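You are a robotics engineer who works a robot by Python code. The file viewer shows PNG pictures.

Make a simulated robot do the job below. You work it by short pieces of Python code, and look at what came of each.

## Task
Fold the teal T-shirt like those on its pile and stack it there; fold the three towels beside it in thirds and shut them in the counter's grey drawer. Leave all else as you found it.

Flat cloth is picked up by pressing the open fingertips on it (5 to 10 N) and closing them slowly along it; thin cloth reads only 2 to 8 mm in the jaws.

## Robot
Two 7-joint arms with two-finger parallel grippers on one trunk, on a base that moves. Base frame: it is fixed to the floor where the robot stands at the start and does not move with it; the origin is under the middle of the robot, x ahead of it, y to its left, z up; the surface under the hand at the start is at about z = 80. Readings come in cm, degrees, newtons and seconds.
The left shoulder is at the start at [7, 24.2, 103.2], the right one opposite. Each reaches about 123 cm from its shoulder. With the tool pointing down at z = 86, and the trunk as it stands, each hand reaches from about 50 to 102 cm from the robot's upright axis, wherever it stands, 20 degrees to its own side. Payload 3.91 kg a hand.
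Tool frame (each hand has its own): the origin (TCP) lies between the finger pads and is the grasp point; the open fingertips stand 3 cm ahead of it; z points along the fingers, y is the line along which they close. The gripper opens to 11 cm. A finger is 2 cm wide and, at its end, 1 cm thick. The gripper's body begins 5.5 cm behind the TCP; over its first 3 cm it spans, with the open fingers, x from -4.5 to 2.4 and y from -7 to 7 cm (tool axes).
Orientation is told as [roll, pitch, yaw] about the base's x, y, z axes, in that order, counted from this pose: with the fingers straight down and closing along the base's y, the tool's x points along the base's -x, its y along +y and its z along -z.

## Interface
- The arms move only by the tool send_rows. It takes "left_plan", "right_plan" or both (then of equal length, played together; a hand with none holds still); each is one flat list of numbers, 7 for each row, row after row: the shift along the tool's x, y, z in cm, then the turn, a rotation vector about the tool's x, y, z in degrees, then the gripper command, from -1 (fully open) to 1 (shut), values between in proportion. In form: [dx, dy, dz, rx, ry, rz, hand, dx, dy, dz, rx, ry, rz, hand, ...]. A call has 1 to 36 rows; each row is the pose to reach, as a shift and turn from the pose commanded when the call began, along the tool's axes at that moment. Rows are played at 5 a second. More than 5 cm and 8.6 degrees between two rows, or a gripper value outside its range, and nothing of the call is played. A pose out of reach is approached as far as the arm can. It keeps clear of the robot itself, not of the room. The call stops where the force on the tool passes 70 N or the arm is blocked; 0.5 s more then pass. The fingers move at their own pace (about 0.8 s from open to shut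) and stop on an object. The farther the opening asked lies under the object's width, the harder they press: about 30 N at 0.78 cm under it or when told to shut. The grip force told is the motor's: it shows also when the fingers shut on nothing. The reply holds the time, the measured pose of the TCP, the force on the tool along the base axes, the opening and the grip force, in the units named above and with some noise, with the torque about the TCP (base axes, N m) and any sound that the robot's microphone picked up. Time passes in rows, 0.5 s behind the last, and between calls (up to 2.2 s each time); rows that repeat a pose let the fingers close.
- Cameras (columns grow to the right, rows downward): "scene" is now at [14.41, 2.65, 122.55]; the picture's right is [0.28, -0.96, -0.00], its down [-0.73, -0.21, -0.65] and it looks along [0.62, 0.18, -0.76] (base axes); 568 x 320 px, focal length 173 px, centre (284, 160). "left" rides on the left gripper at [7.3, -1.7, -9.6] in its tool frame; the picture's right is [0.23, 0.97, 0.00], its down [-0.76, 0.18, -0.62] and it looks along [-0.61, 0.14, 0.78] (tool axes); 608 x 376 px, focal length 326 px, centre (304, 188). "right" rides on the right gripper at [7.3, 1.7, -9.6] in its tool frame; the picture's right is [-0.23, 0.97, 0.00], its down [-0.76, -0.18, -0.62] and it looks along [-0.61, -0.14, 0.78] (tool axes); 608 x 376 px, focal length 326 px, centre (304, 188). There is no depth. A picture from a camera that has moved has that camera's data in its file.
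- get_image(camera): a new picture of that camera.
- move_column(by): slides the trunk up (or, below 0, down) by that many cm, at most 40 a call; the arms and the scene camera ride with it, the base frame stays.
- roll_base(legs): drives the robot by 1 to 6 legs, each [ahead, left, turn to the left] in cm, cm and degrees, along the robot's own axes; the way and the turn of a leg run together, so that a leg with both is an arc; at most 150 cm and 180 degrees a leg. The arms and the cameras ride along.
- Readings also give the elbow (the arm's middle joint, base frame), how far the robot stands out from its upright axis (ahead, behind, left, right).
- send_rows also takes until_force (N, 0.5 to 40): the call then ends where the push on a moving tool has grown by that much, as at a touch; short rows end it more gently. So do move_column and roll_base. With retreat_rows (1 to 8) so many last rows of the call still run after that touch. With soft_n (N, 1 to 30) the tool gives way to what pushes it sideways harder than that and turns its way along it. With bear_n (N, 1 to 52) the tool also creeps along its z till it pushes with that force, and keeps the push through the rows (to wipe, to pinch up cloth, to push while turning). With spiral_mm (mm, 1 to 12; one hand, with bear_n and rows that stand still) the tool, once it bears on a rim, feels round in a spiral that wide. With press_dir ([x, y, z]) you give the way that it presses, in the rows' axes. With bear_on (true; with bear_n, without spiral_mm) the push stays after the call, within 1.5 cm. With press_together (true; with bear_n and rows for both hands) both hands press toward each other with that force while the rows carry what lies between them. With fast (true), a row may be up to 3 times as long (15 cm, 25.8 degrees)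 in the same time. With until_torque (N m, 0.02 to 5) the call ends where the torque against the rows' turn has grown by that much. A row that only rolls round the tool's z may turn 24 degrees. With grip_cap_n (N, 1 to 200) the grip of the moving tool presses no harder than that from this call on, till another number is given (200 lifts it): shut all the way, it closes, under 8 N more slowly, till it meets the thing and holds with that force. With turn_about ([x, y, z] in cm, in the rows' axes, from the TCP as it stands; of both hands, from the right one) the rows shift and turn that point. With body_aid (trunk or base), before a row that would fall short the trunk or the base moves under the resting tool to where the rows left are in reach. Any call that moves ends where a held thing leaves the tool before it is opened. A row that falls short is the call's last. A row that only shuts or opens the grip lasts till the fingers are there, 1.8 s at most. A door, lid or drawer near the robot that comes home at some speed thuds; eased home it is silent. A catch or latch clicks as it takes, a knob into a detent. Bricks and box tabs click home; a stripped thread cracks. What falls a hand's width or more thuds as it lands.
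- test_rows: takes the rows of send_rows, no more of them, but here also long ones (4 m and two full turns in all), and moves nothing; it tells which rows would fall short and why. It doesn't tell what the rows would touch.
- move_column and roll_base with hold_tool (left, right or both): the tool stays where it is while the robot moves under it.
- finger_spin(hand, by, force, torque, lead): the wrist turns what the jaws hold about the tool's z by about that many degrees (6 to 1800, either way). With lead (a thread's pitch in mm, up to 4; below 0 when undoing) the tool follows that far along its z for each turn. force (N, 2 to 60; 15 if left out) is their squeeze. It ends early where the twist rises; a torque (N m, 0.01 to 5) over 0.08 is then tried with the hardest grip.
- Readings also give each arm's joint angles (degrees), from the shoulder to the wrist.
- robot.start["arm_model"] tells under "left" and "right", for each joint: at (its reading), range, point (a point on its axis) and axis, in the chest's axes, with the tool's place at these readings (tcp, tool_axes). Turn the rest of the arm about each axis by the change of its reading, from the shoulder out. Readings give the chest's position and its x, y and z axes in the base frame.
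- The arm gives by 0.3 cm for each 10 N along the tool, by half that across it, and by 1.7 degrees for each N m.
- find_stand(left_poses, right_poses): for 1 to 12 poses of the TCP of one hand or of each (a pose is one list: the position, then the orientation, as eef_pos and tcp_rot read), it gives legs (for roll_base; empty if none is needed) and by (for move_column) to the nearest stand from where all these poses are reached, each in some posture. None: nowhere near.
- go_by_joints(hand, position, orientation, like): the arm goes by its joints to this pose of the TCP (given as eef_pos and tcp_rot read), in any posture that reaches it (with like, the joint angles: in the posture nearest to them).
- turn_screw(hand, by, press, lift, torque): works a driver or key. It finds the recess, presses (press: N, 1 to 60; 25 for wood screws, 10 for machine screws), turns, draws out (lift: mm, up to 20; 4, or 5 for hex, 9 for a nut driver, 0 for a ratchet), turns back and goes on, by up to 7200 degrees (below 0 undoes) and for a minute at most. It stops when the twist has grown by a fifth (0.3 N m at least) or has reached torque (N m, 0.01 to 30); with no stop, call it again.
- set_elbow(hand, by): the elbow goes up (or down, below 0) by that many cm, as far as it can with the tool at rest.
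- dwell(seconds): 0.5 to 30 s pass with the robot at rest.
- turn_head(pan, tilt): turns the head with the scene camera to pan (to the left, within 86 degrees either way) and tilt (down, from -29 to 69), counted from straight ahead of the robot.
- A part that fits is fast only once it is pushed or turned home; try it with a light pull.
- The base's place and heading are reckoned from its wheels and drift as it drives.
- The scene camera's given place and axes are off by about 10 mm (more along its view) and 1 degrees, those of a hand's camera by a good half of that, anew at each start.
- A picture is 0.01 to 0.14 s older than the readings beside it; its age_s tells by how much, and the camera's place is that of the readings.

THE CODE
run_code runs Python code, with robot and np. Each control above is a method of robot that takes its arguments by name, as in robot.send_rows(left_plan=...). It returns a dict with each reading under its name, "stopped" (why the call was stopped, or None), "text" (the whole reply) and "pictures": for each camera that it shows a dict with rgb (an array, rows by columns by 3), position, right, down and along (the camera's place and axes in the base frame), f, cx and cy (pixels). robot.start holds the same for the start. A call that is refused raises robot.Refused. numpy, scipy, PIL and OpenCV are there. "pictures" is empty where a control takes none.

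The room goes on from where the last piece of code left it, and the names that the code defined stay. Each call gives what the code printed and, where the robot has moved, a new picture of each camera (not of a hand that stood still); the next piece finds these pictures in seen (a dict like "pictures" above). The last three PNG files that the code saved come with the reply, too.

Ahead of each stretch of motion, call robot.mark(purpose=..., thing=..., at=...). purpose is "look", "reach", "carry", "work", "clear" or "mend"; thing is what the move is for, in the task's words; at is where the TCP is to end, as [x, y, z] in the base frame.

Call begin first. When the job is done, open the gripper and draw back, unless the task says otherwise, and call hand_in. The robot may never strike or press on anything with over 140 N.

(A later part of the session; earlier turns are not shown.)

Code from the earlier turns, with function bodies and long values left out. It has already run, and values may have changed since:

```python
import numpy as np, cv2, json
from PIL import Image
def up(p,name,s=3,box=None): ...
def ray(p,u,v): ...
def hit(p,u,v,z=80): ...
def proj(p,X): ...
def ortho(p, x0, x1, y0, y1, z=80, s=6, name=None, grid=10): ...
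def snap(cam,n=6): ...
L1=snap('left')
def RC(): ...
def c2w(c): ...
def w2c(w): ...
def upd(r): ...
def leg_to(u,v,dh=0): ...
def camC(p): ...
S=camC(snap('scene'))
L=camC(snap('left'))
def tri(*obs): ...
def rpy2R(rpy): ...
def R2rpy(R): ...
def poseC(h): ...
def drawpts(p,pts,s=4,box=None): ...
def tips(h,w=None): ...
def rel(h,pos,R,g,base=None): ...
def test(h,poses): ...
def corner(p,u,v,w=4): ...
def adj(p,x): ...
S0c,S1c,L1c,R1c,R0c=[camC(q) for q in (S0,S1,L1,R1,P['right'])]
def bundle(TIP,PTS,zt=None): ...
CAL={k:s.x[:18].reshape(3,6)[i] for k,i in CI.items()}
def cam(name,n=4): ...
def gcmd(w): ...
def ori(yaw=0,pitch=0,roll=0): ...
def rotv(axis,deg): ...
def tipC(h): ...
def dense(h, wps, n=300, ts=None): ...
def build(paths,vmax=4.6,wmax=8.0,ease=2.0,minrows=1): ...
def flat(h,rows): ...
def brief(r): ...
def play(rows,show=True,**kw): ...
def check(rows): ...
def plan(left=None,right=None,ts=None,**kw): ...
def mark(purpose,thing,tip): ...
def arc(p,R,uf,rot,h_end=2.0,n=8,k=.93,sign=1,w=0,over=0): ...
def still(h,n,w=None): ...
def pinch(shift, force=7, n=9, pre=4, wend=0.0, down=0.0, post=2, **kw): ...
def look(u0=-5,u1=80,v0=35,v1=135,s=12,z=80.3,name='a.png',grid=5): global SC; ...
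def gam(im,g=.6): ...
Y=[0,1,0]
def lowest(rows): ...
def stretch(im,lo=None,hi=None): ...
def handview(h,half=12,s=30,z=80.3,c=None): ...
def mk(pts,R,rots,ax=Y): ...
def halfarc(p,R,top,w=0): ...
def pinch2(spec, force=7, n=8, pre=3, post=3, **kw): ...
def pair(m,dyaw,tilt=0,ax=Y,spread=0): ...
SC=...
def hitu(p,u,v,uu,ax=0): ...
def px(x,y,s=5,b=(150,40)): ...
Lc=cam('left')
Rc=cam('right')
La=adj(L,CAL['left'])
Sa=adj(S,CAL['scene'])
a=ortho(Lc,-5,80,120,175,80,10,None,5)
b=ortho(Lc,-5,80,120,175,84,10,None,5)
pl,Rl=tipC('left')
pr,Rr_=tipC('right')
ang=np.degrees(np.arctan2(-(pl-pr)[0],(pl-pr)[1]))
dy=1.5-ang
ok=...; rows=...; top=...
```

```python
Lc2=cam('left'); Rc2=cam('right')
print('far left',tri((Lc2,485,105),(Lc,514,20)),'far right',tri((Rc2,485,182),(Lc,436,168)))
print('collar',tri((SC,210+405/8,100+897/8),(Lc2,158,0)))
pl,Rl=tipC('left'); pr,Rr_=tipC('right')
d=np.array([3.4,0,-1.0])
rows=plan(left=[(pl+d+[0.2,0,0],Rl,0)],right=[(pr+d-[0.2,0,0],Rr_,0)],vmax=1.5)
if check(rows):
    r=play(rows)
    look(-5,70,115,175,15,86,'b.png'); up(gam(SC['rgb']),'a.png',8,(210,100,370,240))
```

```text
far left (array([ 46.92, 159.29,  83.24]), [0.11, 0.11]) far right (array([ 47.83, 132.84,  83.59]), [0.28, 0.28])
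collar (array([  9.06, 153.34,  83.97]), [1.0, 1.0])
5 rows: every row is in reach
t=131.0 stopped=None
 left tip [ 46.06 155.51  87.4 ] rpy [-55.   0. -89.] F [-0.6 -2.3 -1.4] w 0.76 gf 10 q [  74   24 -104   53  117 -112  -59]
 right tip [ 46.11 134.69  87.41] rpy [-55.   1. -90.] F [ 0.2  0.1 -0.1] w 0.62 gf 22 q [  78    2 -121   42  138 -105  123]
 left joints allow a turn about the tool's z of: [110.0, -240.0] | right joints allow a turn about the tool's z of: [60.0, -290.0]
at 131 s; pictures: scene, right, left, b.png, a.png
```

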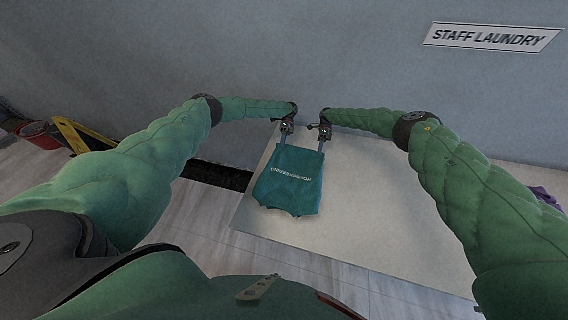

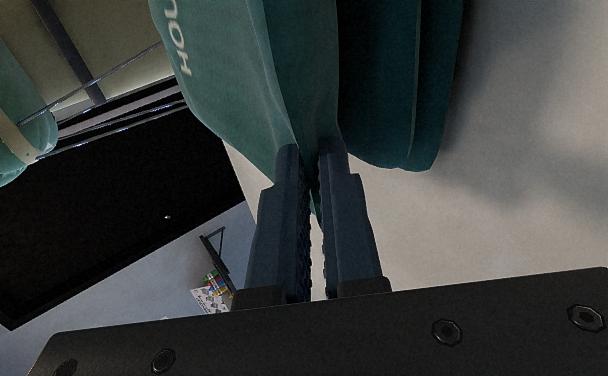

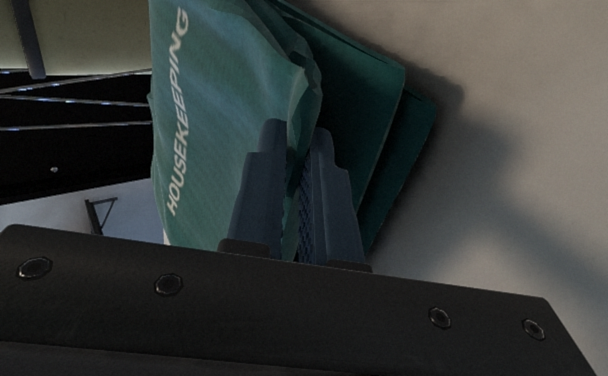

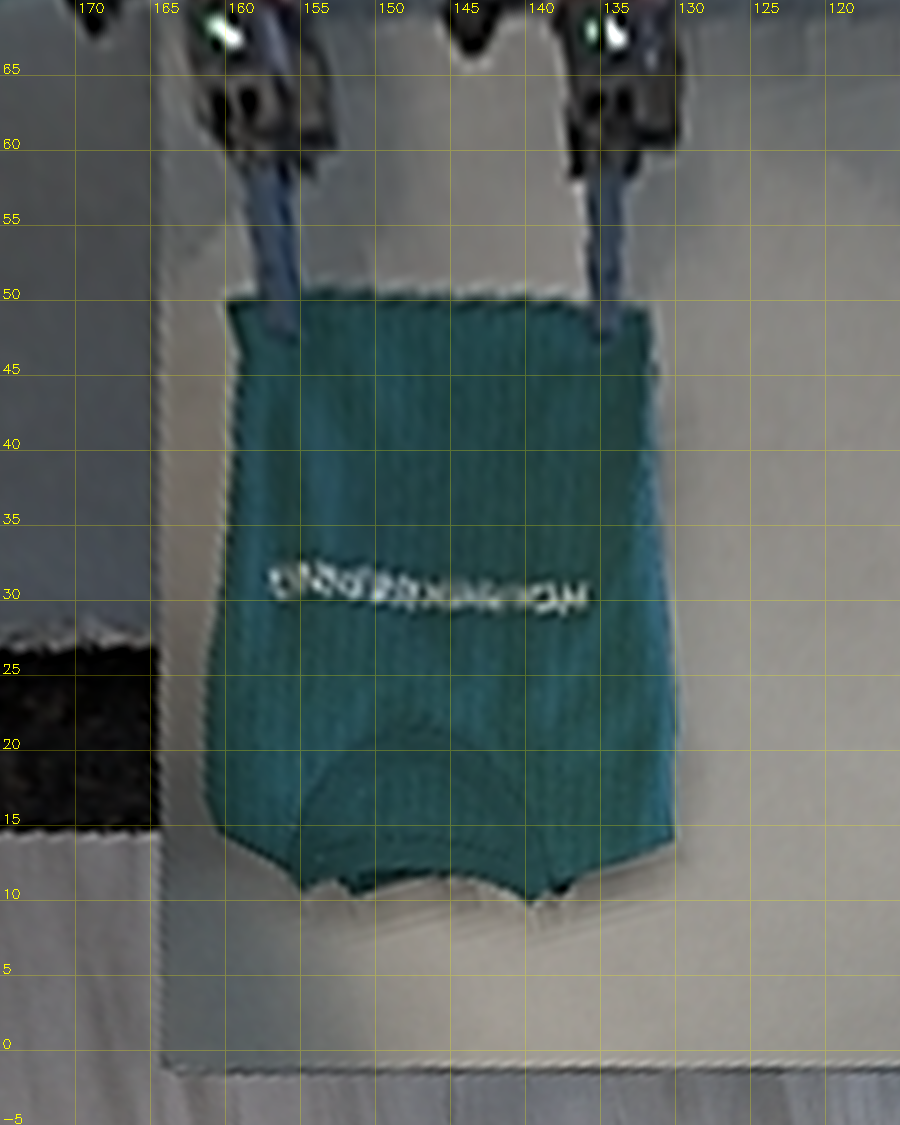

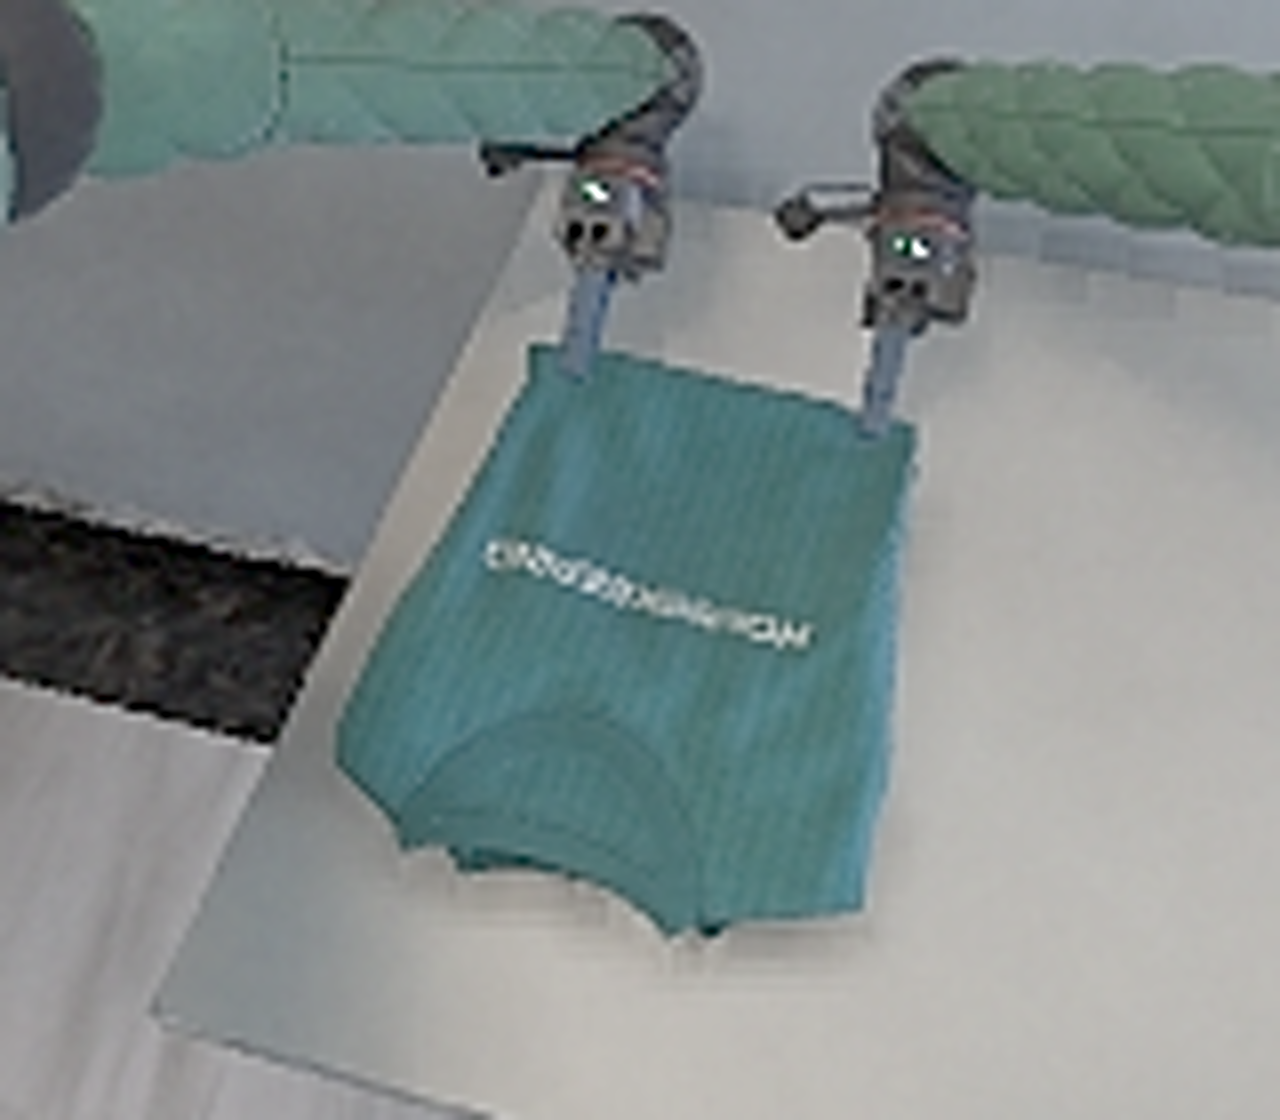

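```python
pl,Rl=tipC('left'); pr,Rr_=tipC('right')
mark('clear','teal T-shirt',[40,158,108])
rows=plan(left=[(pl+[.5,0,0],rotv(Y,-2)@Rl,3.2),(pl+[5,0,1.2],rotv(Y,-14)@Rl,3.5),([51,156,97],rotv(Y,-40)@Rl,4),([36,158,108],ori(-55),5)],
          right=[(pr+[.5,0,0],rotv(Y,-2)@Rr_,3.2),(pr+[5,0,1.2],rotv(Y,-14)@Rr_,3.5),([51,133,97],rotv(Y,-40)@Rr_,4),([36,118,108],ori(-45),5)],ts=[1,2,4,8],ease=5)
print(max((p-22*R[:,2])[0] for rs in rows.values() for p,R,w in rs))
if check(rows):
    r=play(rows)
    look(-5,70,115,175,15,86,'b.png'); up(gam(SC['rgb']),'a.png',8,(210,100,370,240))
```

```text
65.43468178979681
17 rows: every row is in reach
t=135.3 stopped=None
 left tip [ 35.95 157.98 108.05] rpy [ -0.   0. -55.] F [-0.   0.1  0.5] w 4.88 gf 0 q [  95   54 -105  116   88  -79    6]
 right tip [ 36.07 117.97 108.02] rpy [ -0.  -0. -45.] F [0.2 0.1 0.9] w 4.92 gf 0 q [ 111   39 -125  115   96  -64  115]
 left joints allow a turn about the tool's z of: [170.0, -160.0] | right joints allow a turn about the tool's z of: [60.0, -280.0]
at 135 s; pictures: scene, right, left, b.png, a.png
```

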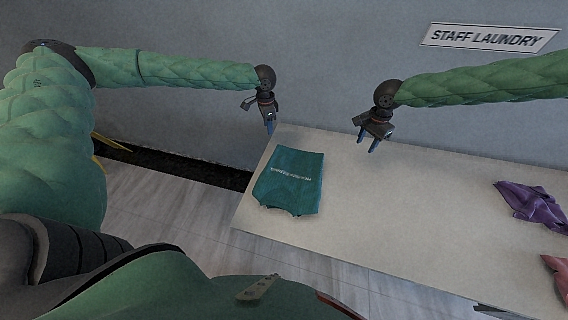

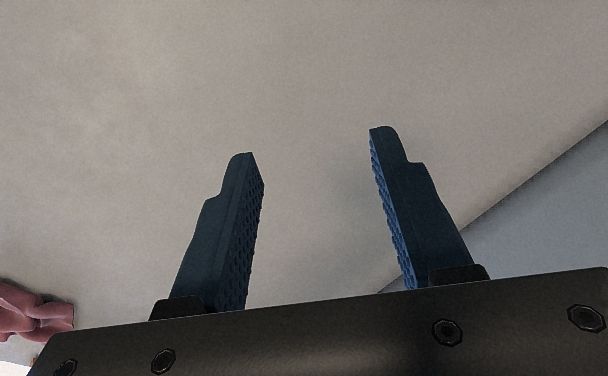

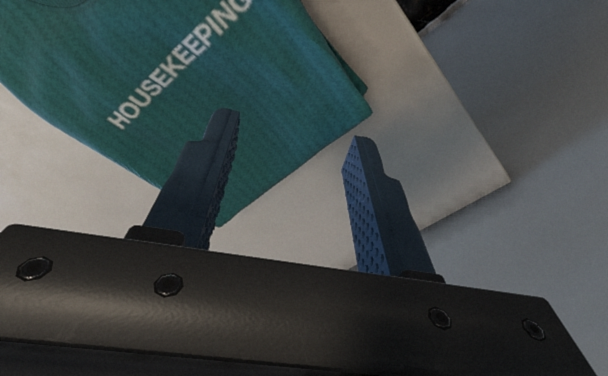

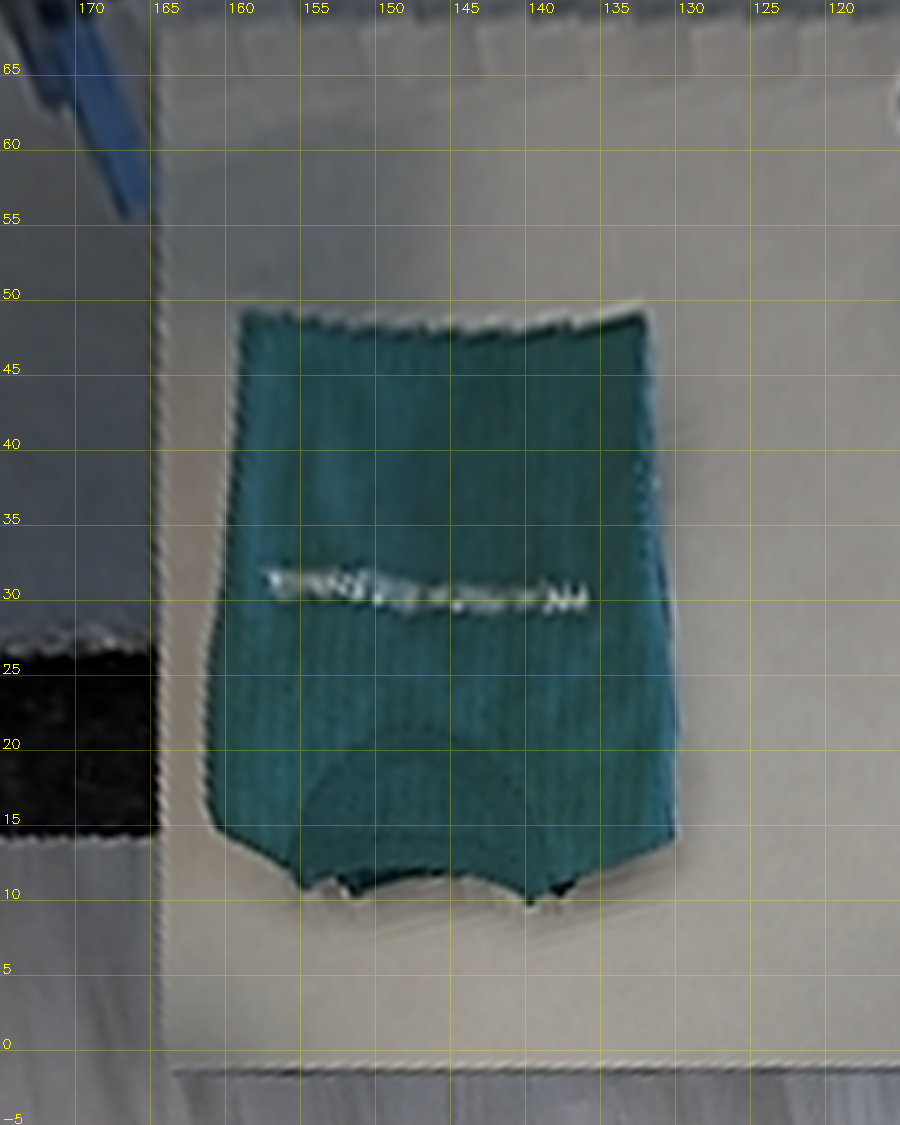

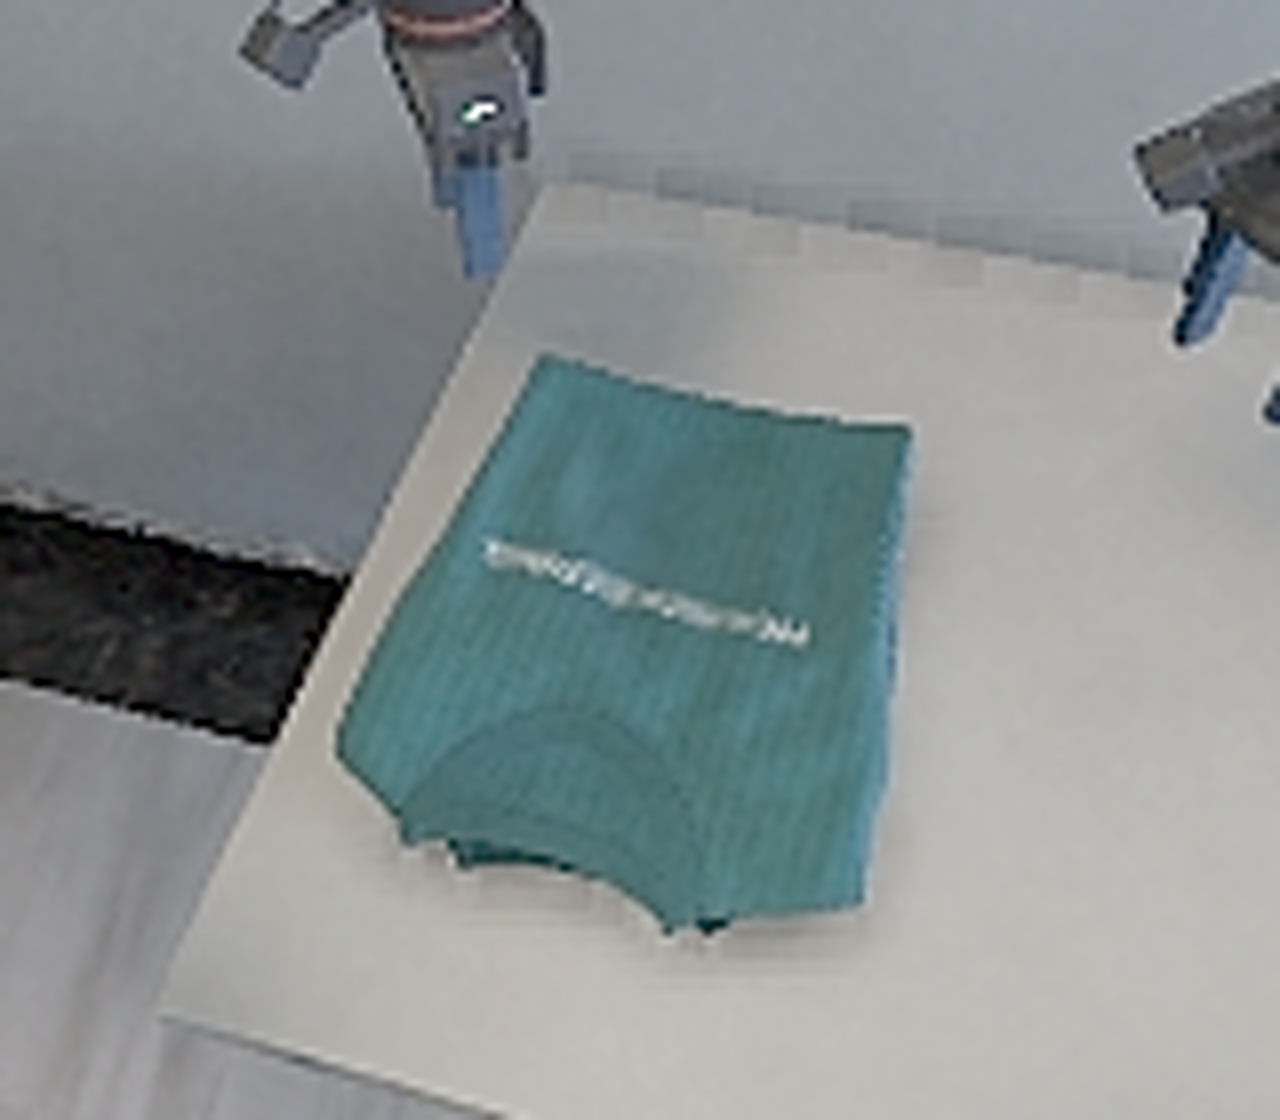

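```python
Lc=cam('left'); q=lambda x,y:(210+x/8,100+y/8)
print('far left',tri((Lc,371,113),(SC,*q(541,354))),'far right',tri((Lc,222,226),(SC,*q(912,427))),'H',tri((Lc,113,124),(SC,*q(808,637))))
a=ortho(Lc,5,60,120,170,87,14,None,5);b=ortho(SC,5,60,120,170,87,14,None,5)
Image.fromarray(gam(np.hstack([a,b]))).save('a.png')
SHIRT=dict(L=Lc,S=SC)
```

```text
far left (array([ 47.72, 158.33,  87.5 ]), [0.04, 0.04]) far right (array([ 48.36, 131.98,  86.85]), [0.06, 0.06]) H (array([ 29.55, 135.76,  86.91]), [0.09, 0.09])
at 135 s; pictures: a.png
```

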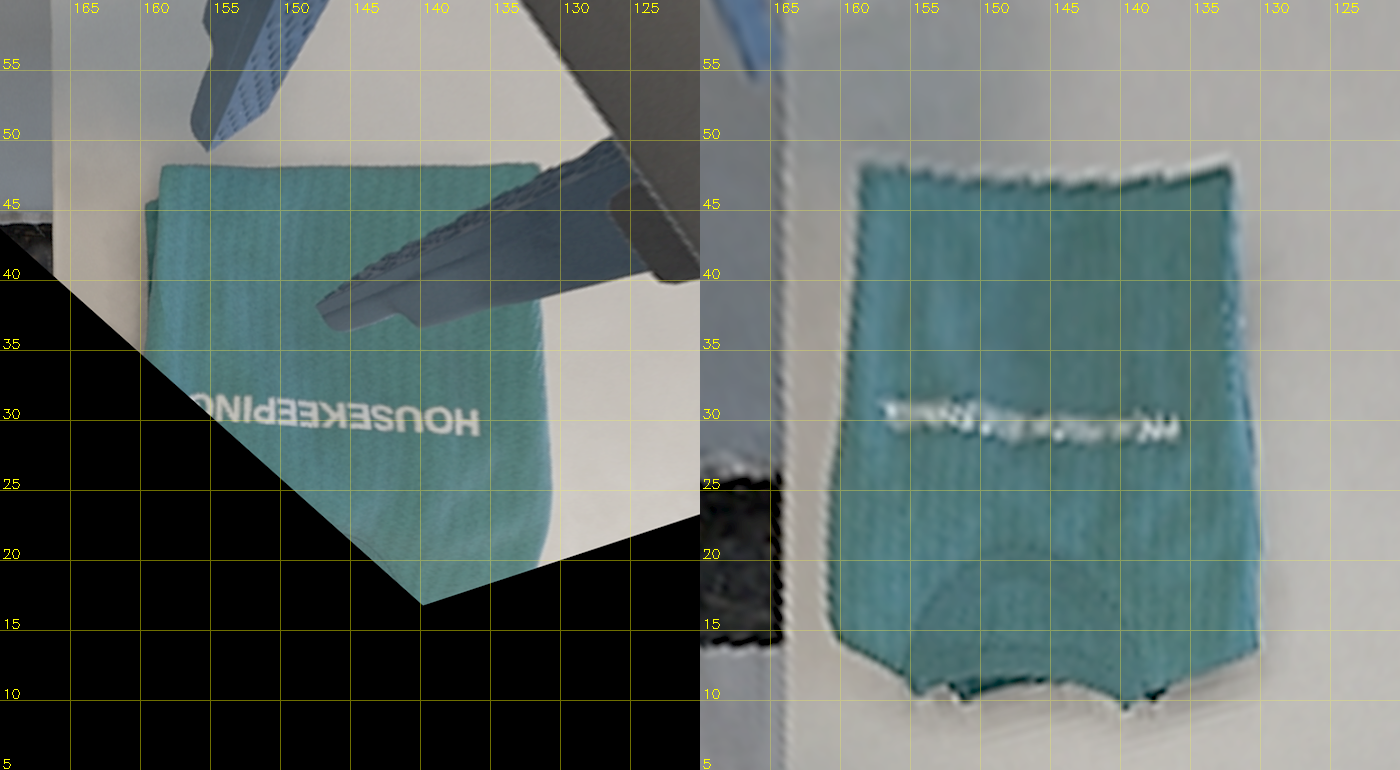

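```python
lg=leg_to(-37,58); print(lg)
mark('reach','towels',[32,43.5,108])
r=upd(robot.roll_base(legs=[lg])); brief(r)
r=upd(robot.turn_head(pan=0,tilt=56)); brief(r)
look(-12,80,-10,110,12,80,'b.png'); up(SC,'a.png',3)
```

```text
[-4.176894256835166, -74.71644658727972, -0.10000000000000014]
t=140.0 stopped=None
 left tip [ 31.85  83.08 107.98] rpy [ -0.   0. -54.] F [ 0.1 -0.1  0.3] w 4.88 gf 0 q [  95   54 -105  116   88  -79    6]
 right tip [ 32.38  43.09 108.01] rpy [ -0.  -0. -44.] F [-0.3 -0.4  0.2] w 4.92 gf 0 q [ 111   39 -125  115   96  -64  115]
t=141.2 stopped=None
 left tip [ 31.84  83.03 108.02] rpy [ -0.   0. -54.] F [ 0.  -0.1  0.4] w 4.88 gf 0 q [  95   54 -105  116   88  -79    6]
 right tip [ 32.38  43.04 108.01] rpy [ -0.   0. -44.] F [0.1 0.1 0.1] w 4.92 gf 0 q [ 111   39 -125  115   96  -64  115]
at 141 s; pictures: scene, right, left, b.png, a.png
```

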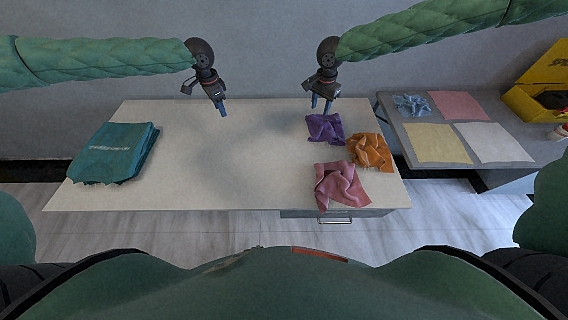

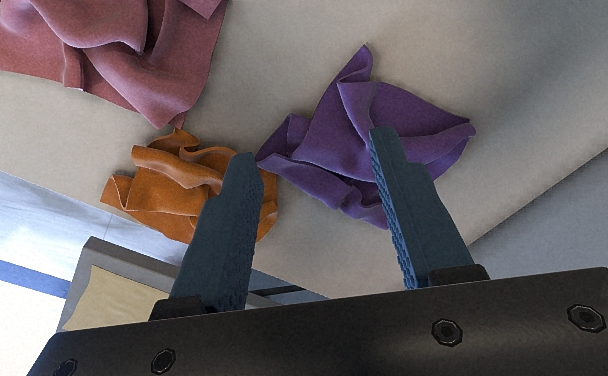

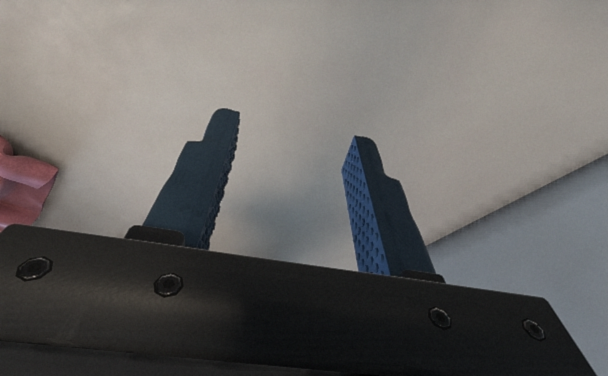

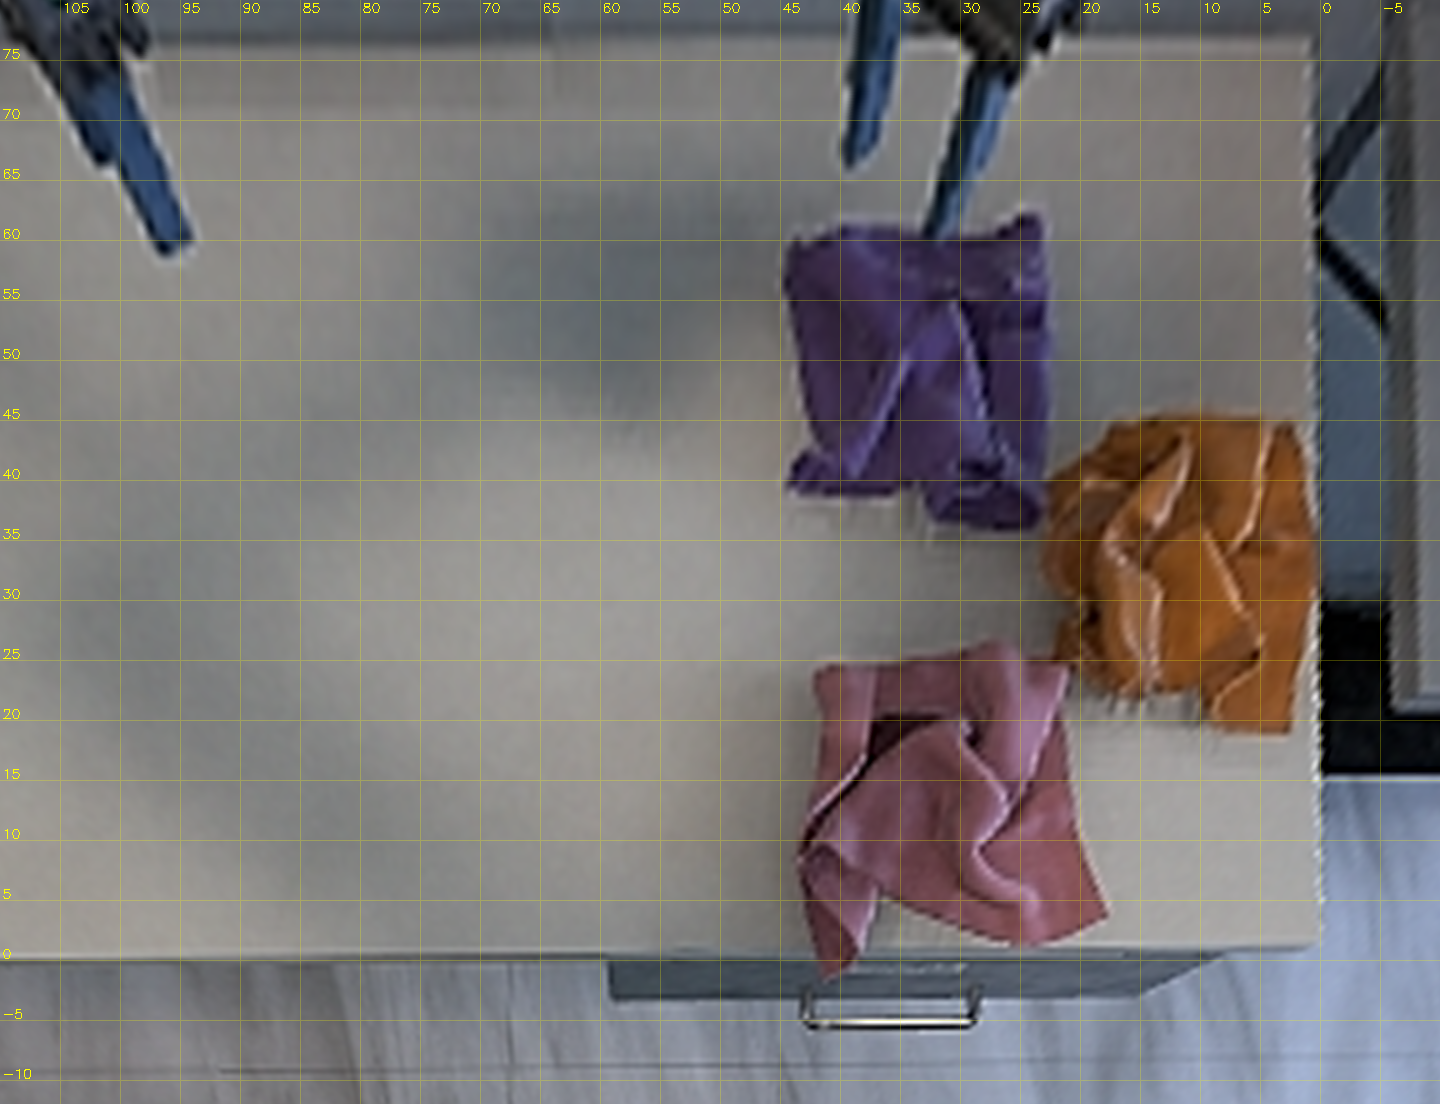

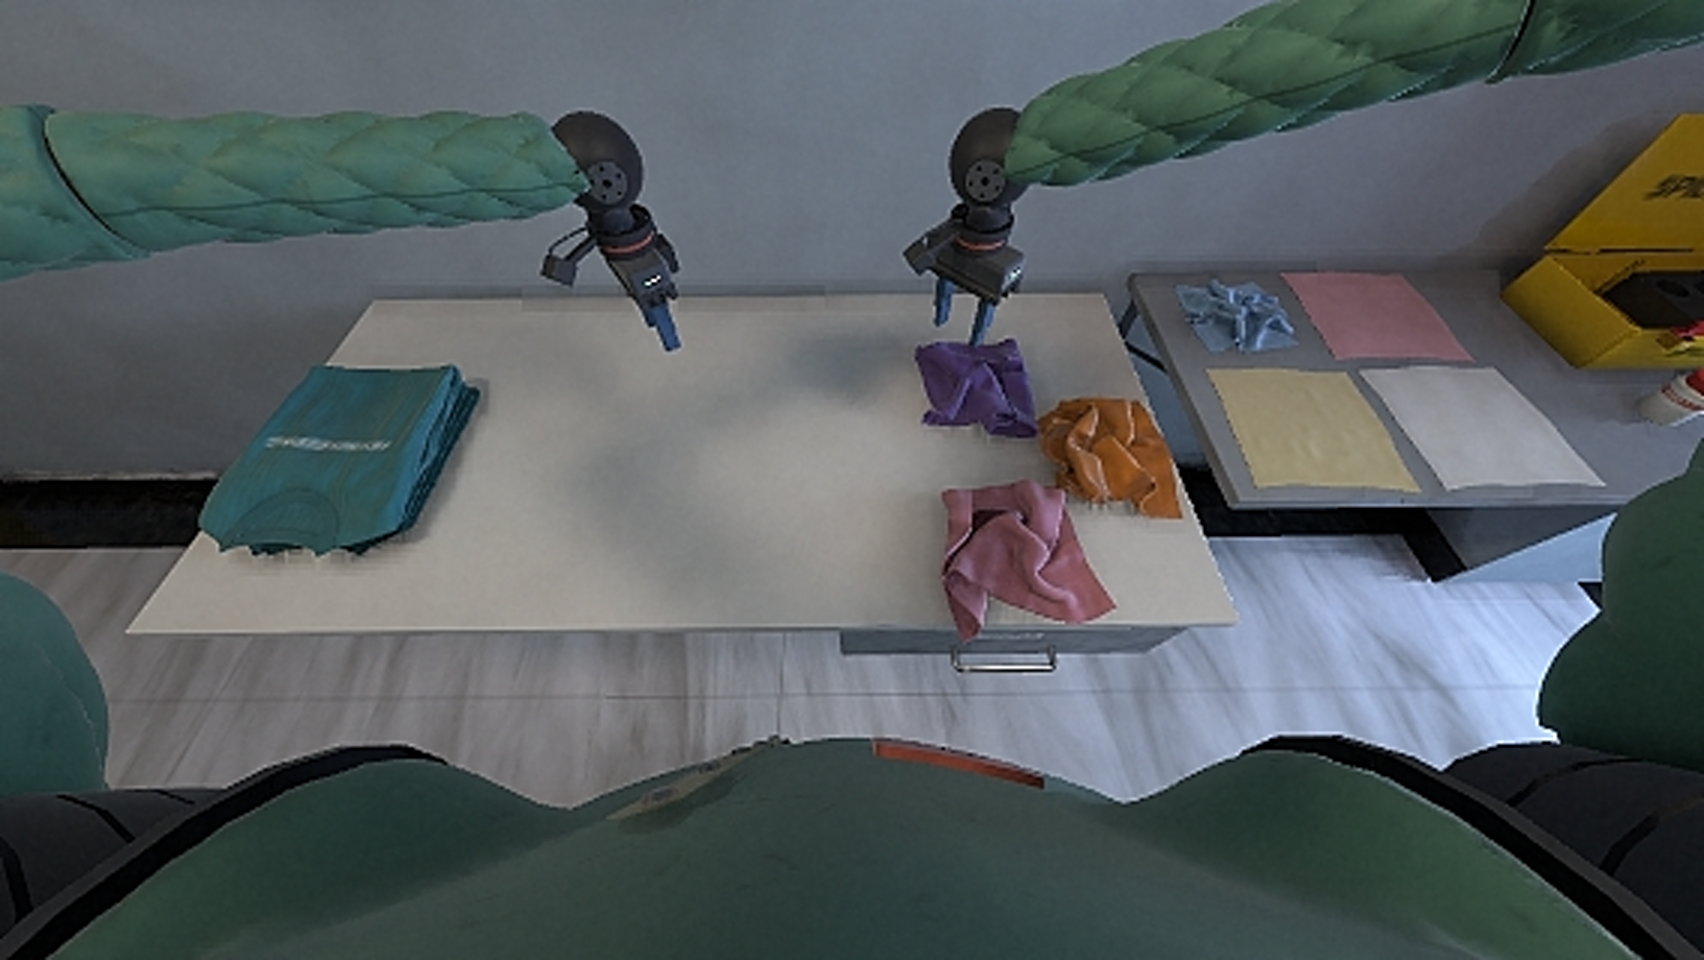

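```python
Rc=cam('right'); RV0=Rc
ortho(Rc,5,70,-5,55,81.5,18,'c.png',5)
mark('reach','pink towel',[10,44,98])
rows=plan(left=[([8,46,99],ori(-10),5)],right=[([8,20,99],ori(10),5)])
if check(rows): r=play(rows)
Lc=cam('left');Rc=cam('right'); LV1,RV1=Lc,Rc
a=ortho(Lc,-5,35,12,50,81,20,None,2);b=ortho(Rc,-5,35,12,50,81,20,None,2)
Image.fromarray(gam(np.hstack([a,b]),.8)).save('a.png')
```

```text
12 rows: every row is in reach
t=144.6 stopped=None
 left tip [ 7.91 45.8  98.97] rpy [  0.   0. -10.] F [-0.1  0.1  0.2] w 4.88 gf 0 q [  82   16 -104  126   74  -82  102]
 right tip [ 7.93 19.84 98.98] rpy [ 0. -0. 10.] F [ 0.  -0.1  0.4] w 4.92 gf 0 q [  97   82 -123  141   70  -73   52]
 left joints allow a turn about the tool's z of: [280.0, -80.0] | right joints allow a turn about the tool's z of: [120.0, -220.0]
at 145 s; pictures: scene, right, left, c.png, a.png
```

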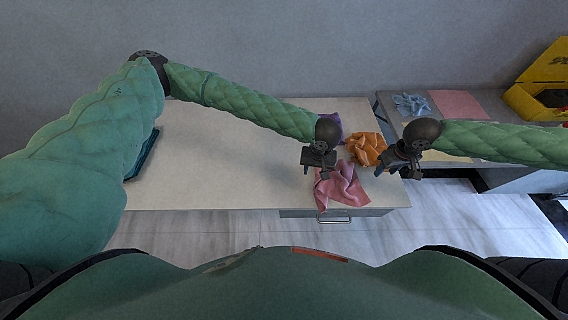

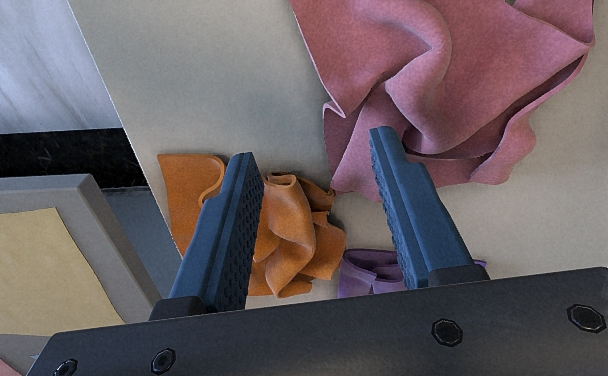

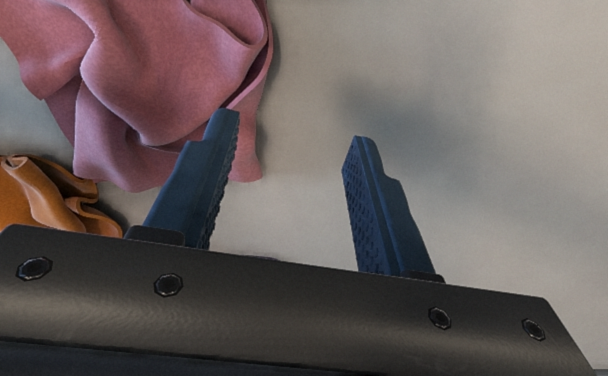

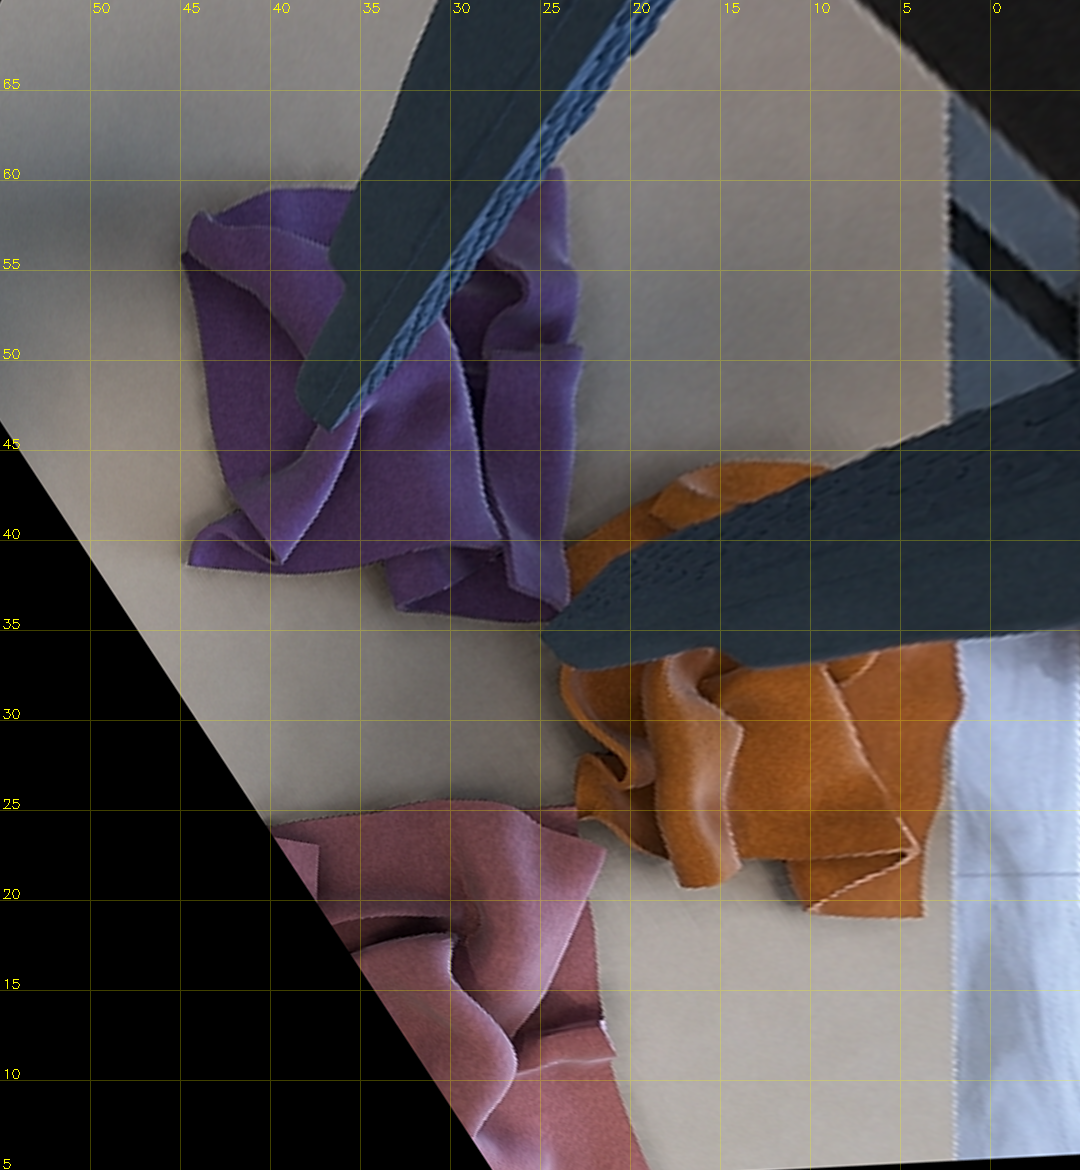

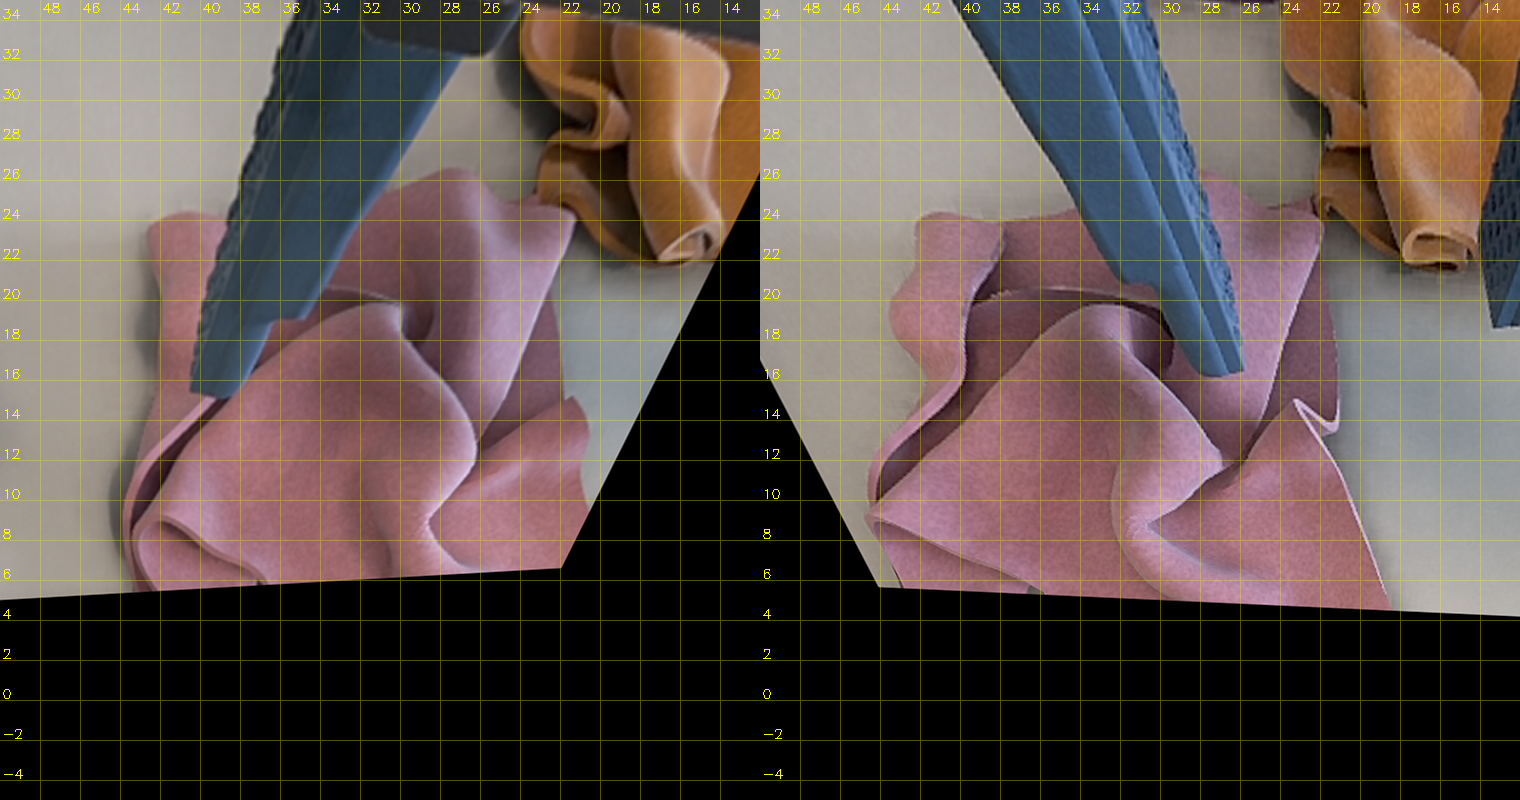

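```python
L1a=adj(L1c,CAL['left'])
ortho(L1a,-6,28,12,50,80.5,28,'a.png',2)
up(gam(L1['rgb'],.8),'b.png',5,(0,0,260,210))
```

```text
at 145 s; pictures: a.png, b.png
```

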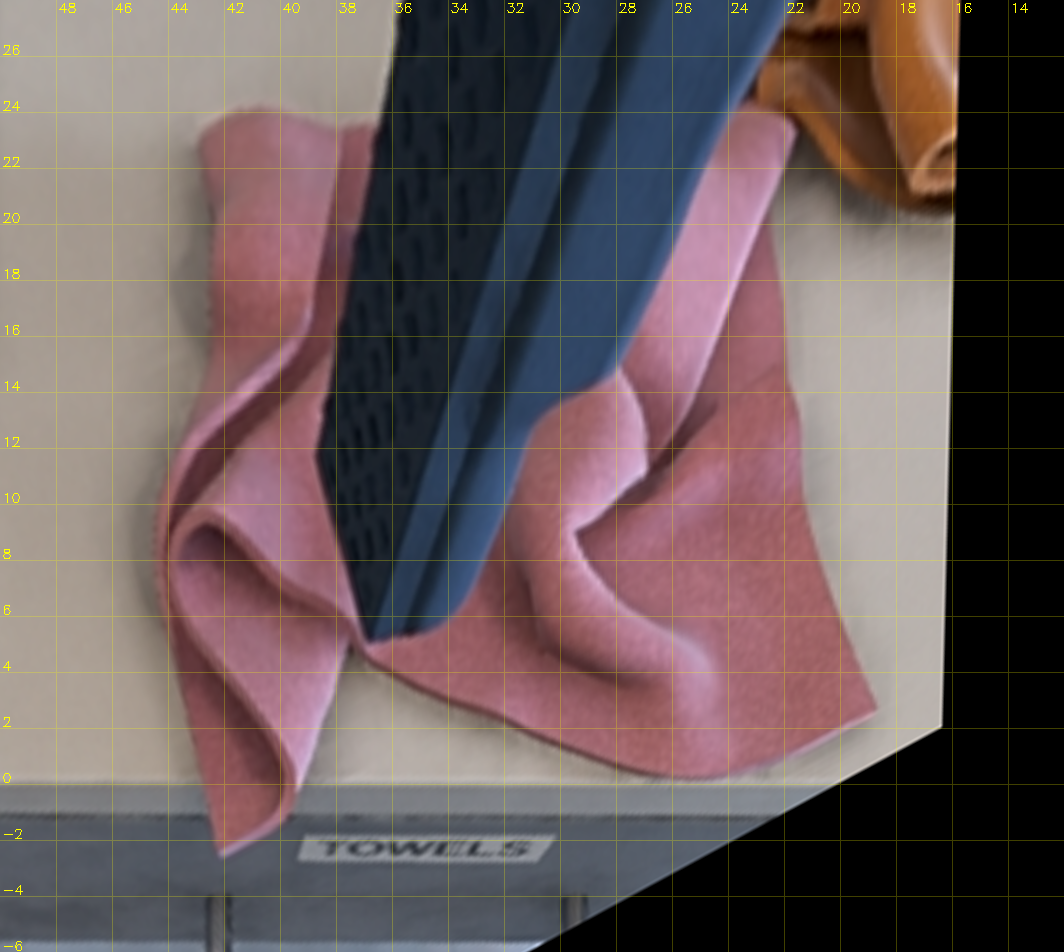

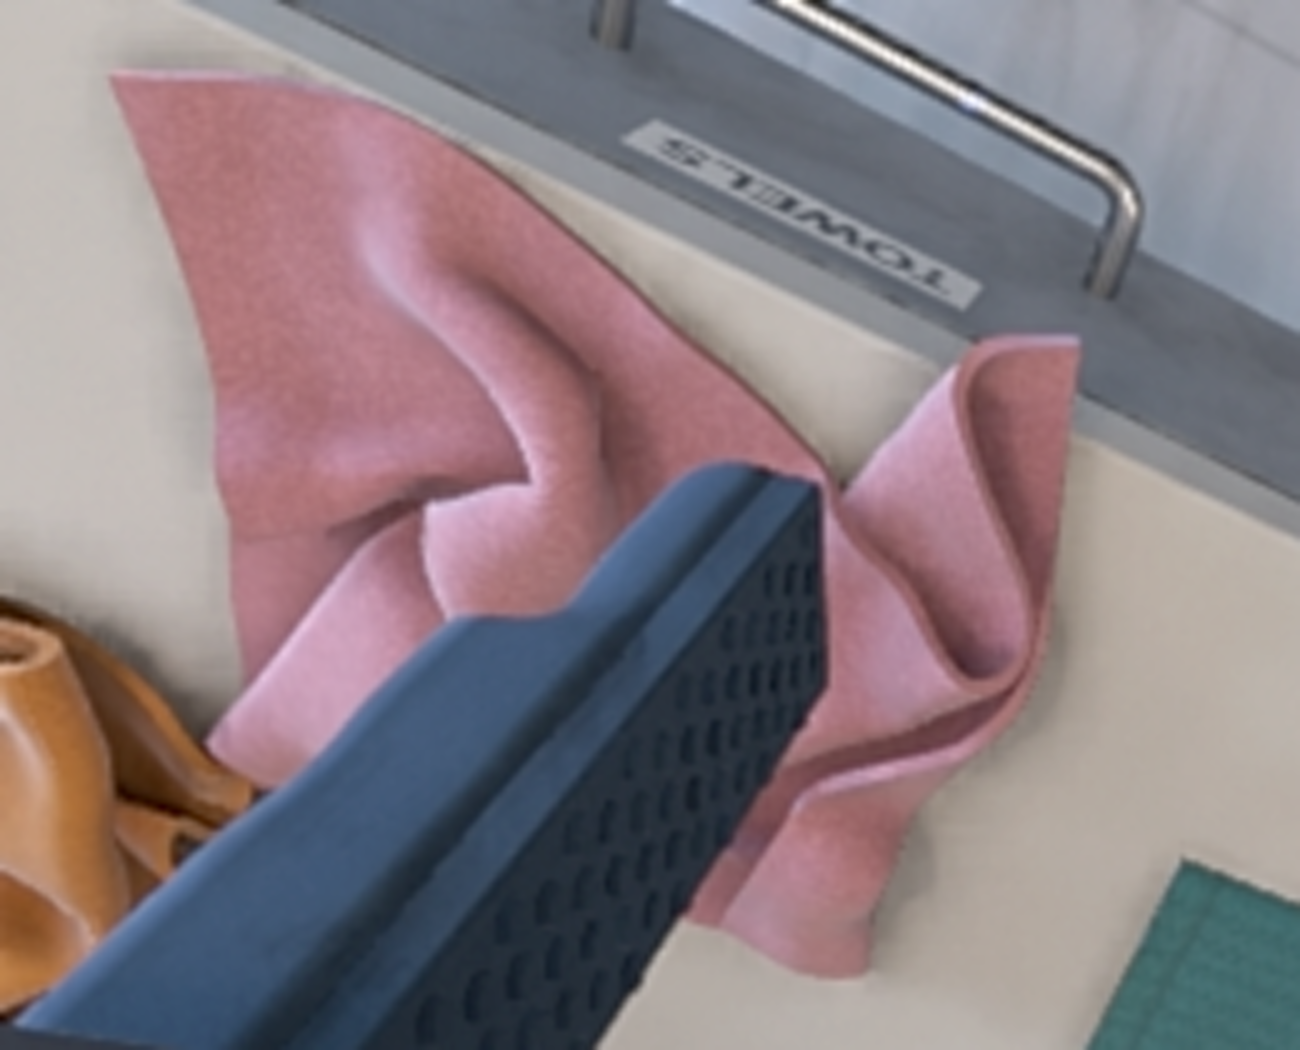

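```python
gl=np.array([0.6,41.3,80.3]); gr=np.array([4.6,21.3,80.3])
mark('reach','pink towel',gl)
rows=plan(left=[(gl+[-.5,0,6],ori(0),6)],right=[(gr+[0,0,5],ori(-25),3.8)])
if check(rows): r=play(rows)
Lc=cam('left');Rc=cam('right')
Image.fromarray(gam(np.hstack([handview('left',z=80.4),handview('right',z=80.4)]),.8)).save('a.png')
```

```text
7 rows: every row is in reach
t=147.0 stopped=None
 left tip [ 0.14 41.34 86.35] rpy [-0.  0. -0.] F [-0.3  0.2  0.5] w 5.98 gf 0 q [  70    8 -112  121   60  -81  118]
 right tip [ 4.65 21.34 85.31] rpy [  0.  -0. -25.] F [-0.1 -0.4  0.1] w 3.92 gf 0 q [  77   75 -122  135   52  -63   96]
 left joints allow a turn about the tool's z of: [260.0, -80.0] | right joints allow a turn about the tool's z of: [80.0, -270.0]
at 147 s; pictures: scene, right, left, a.png
```

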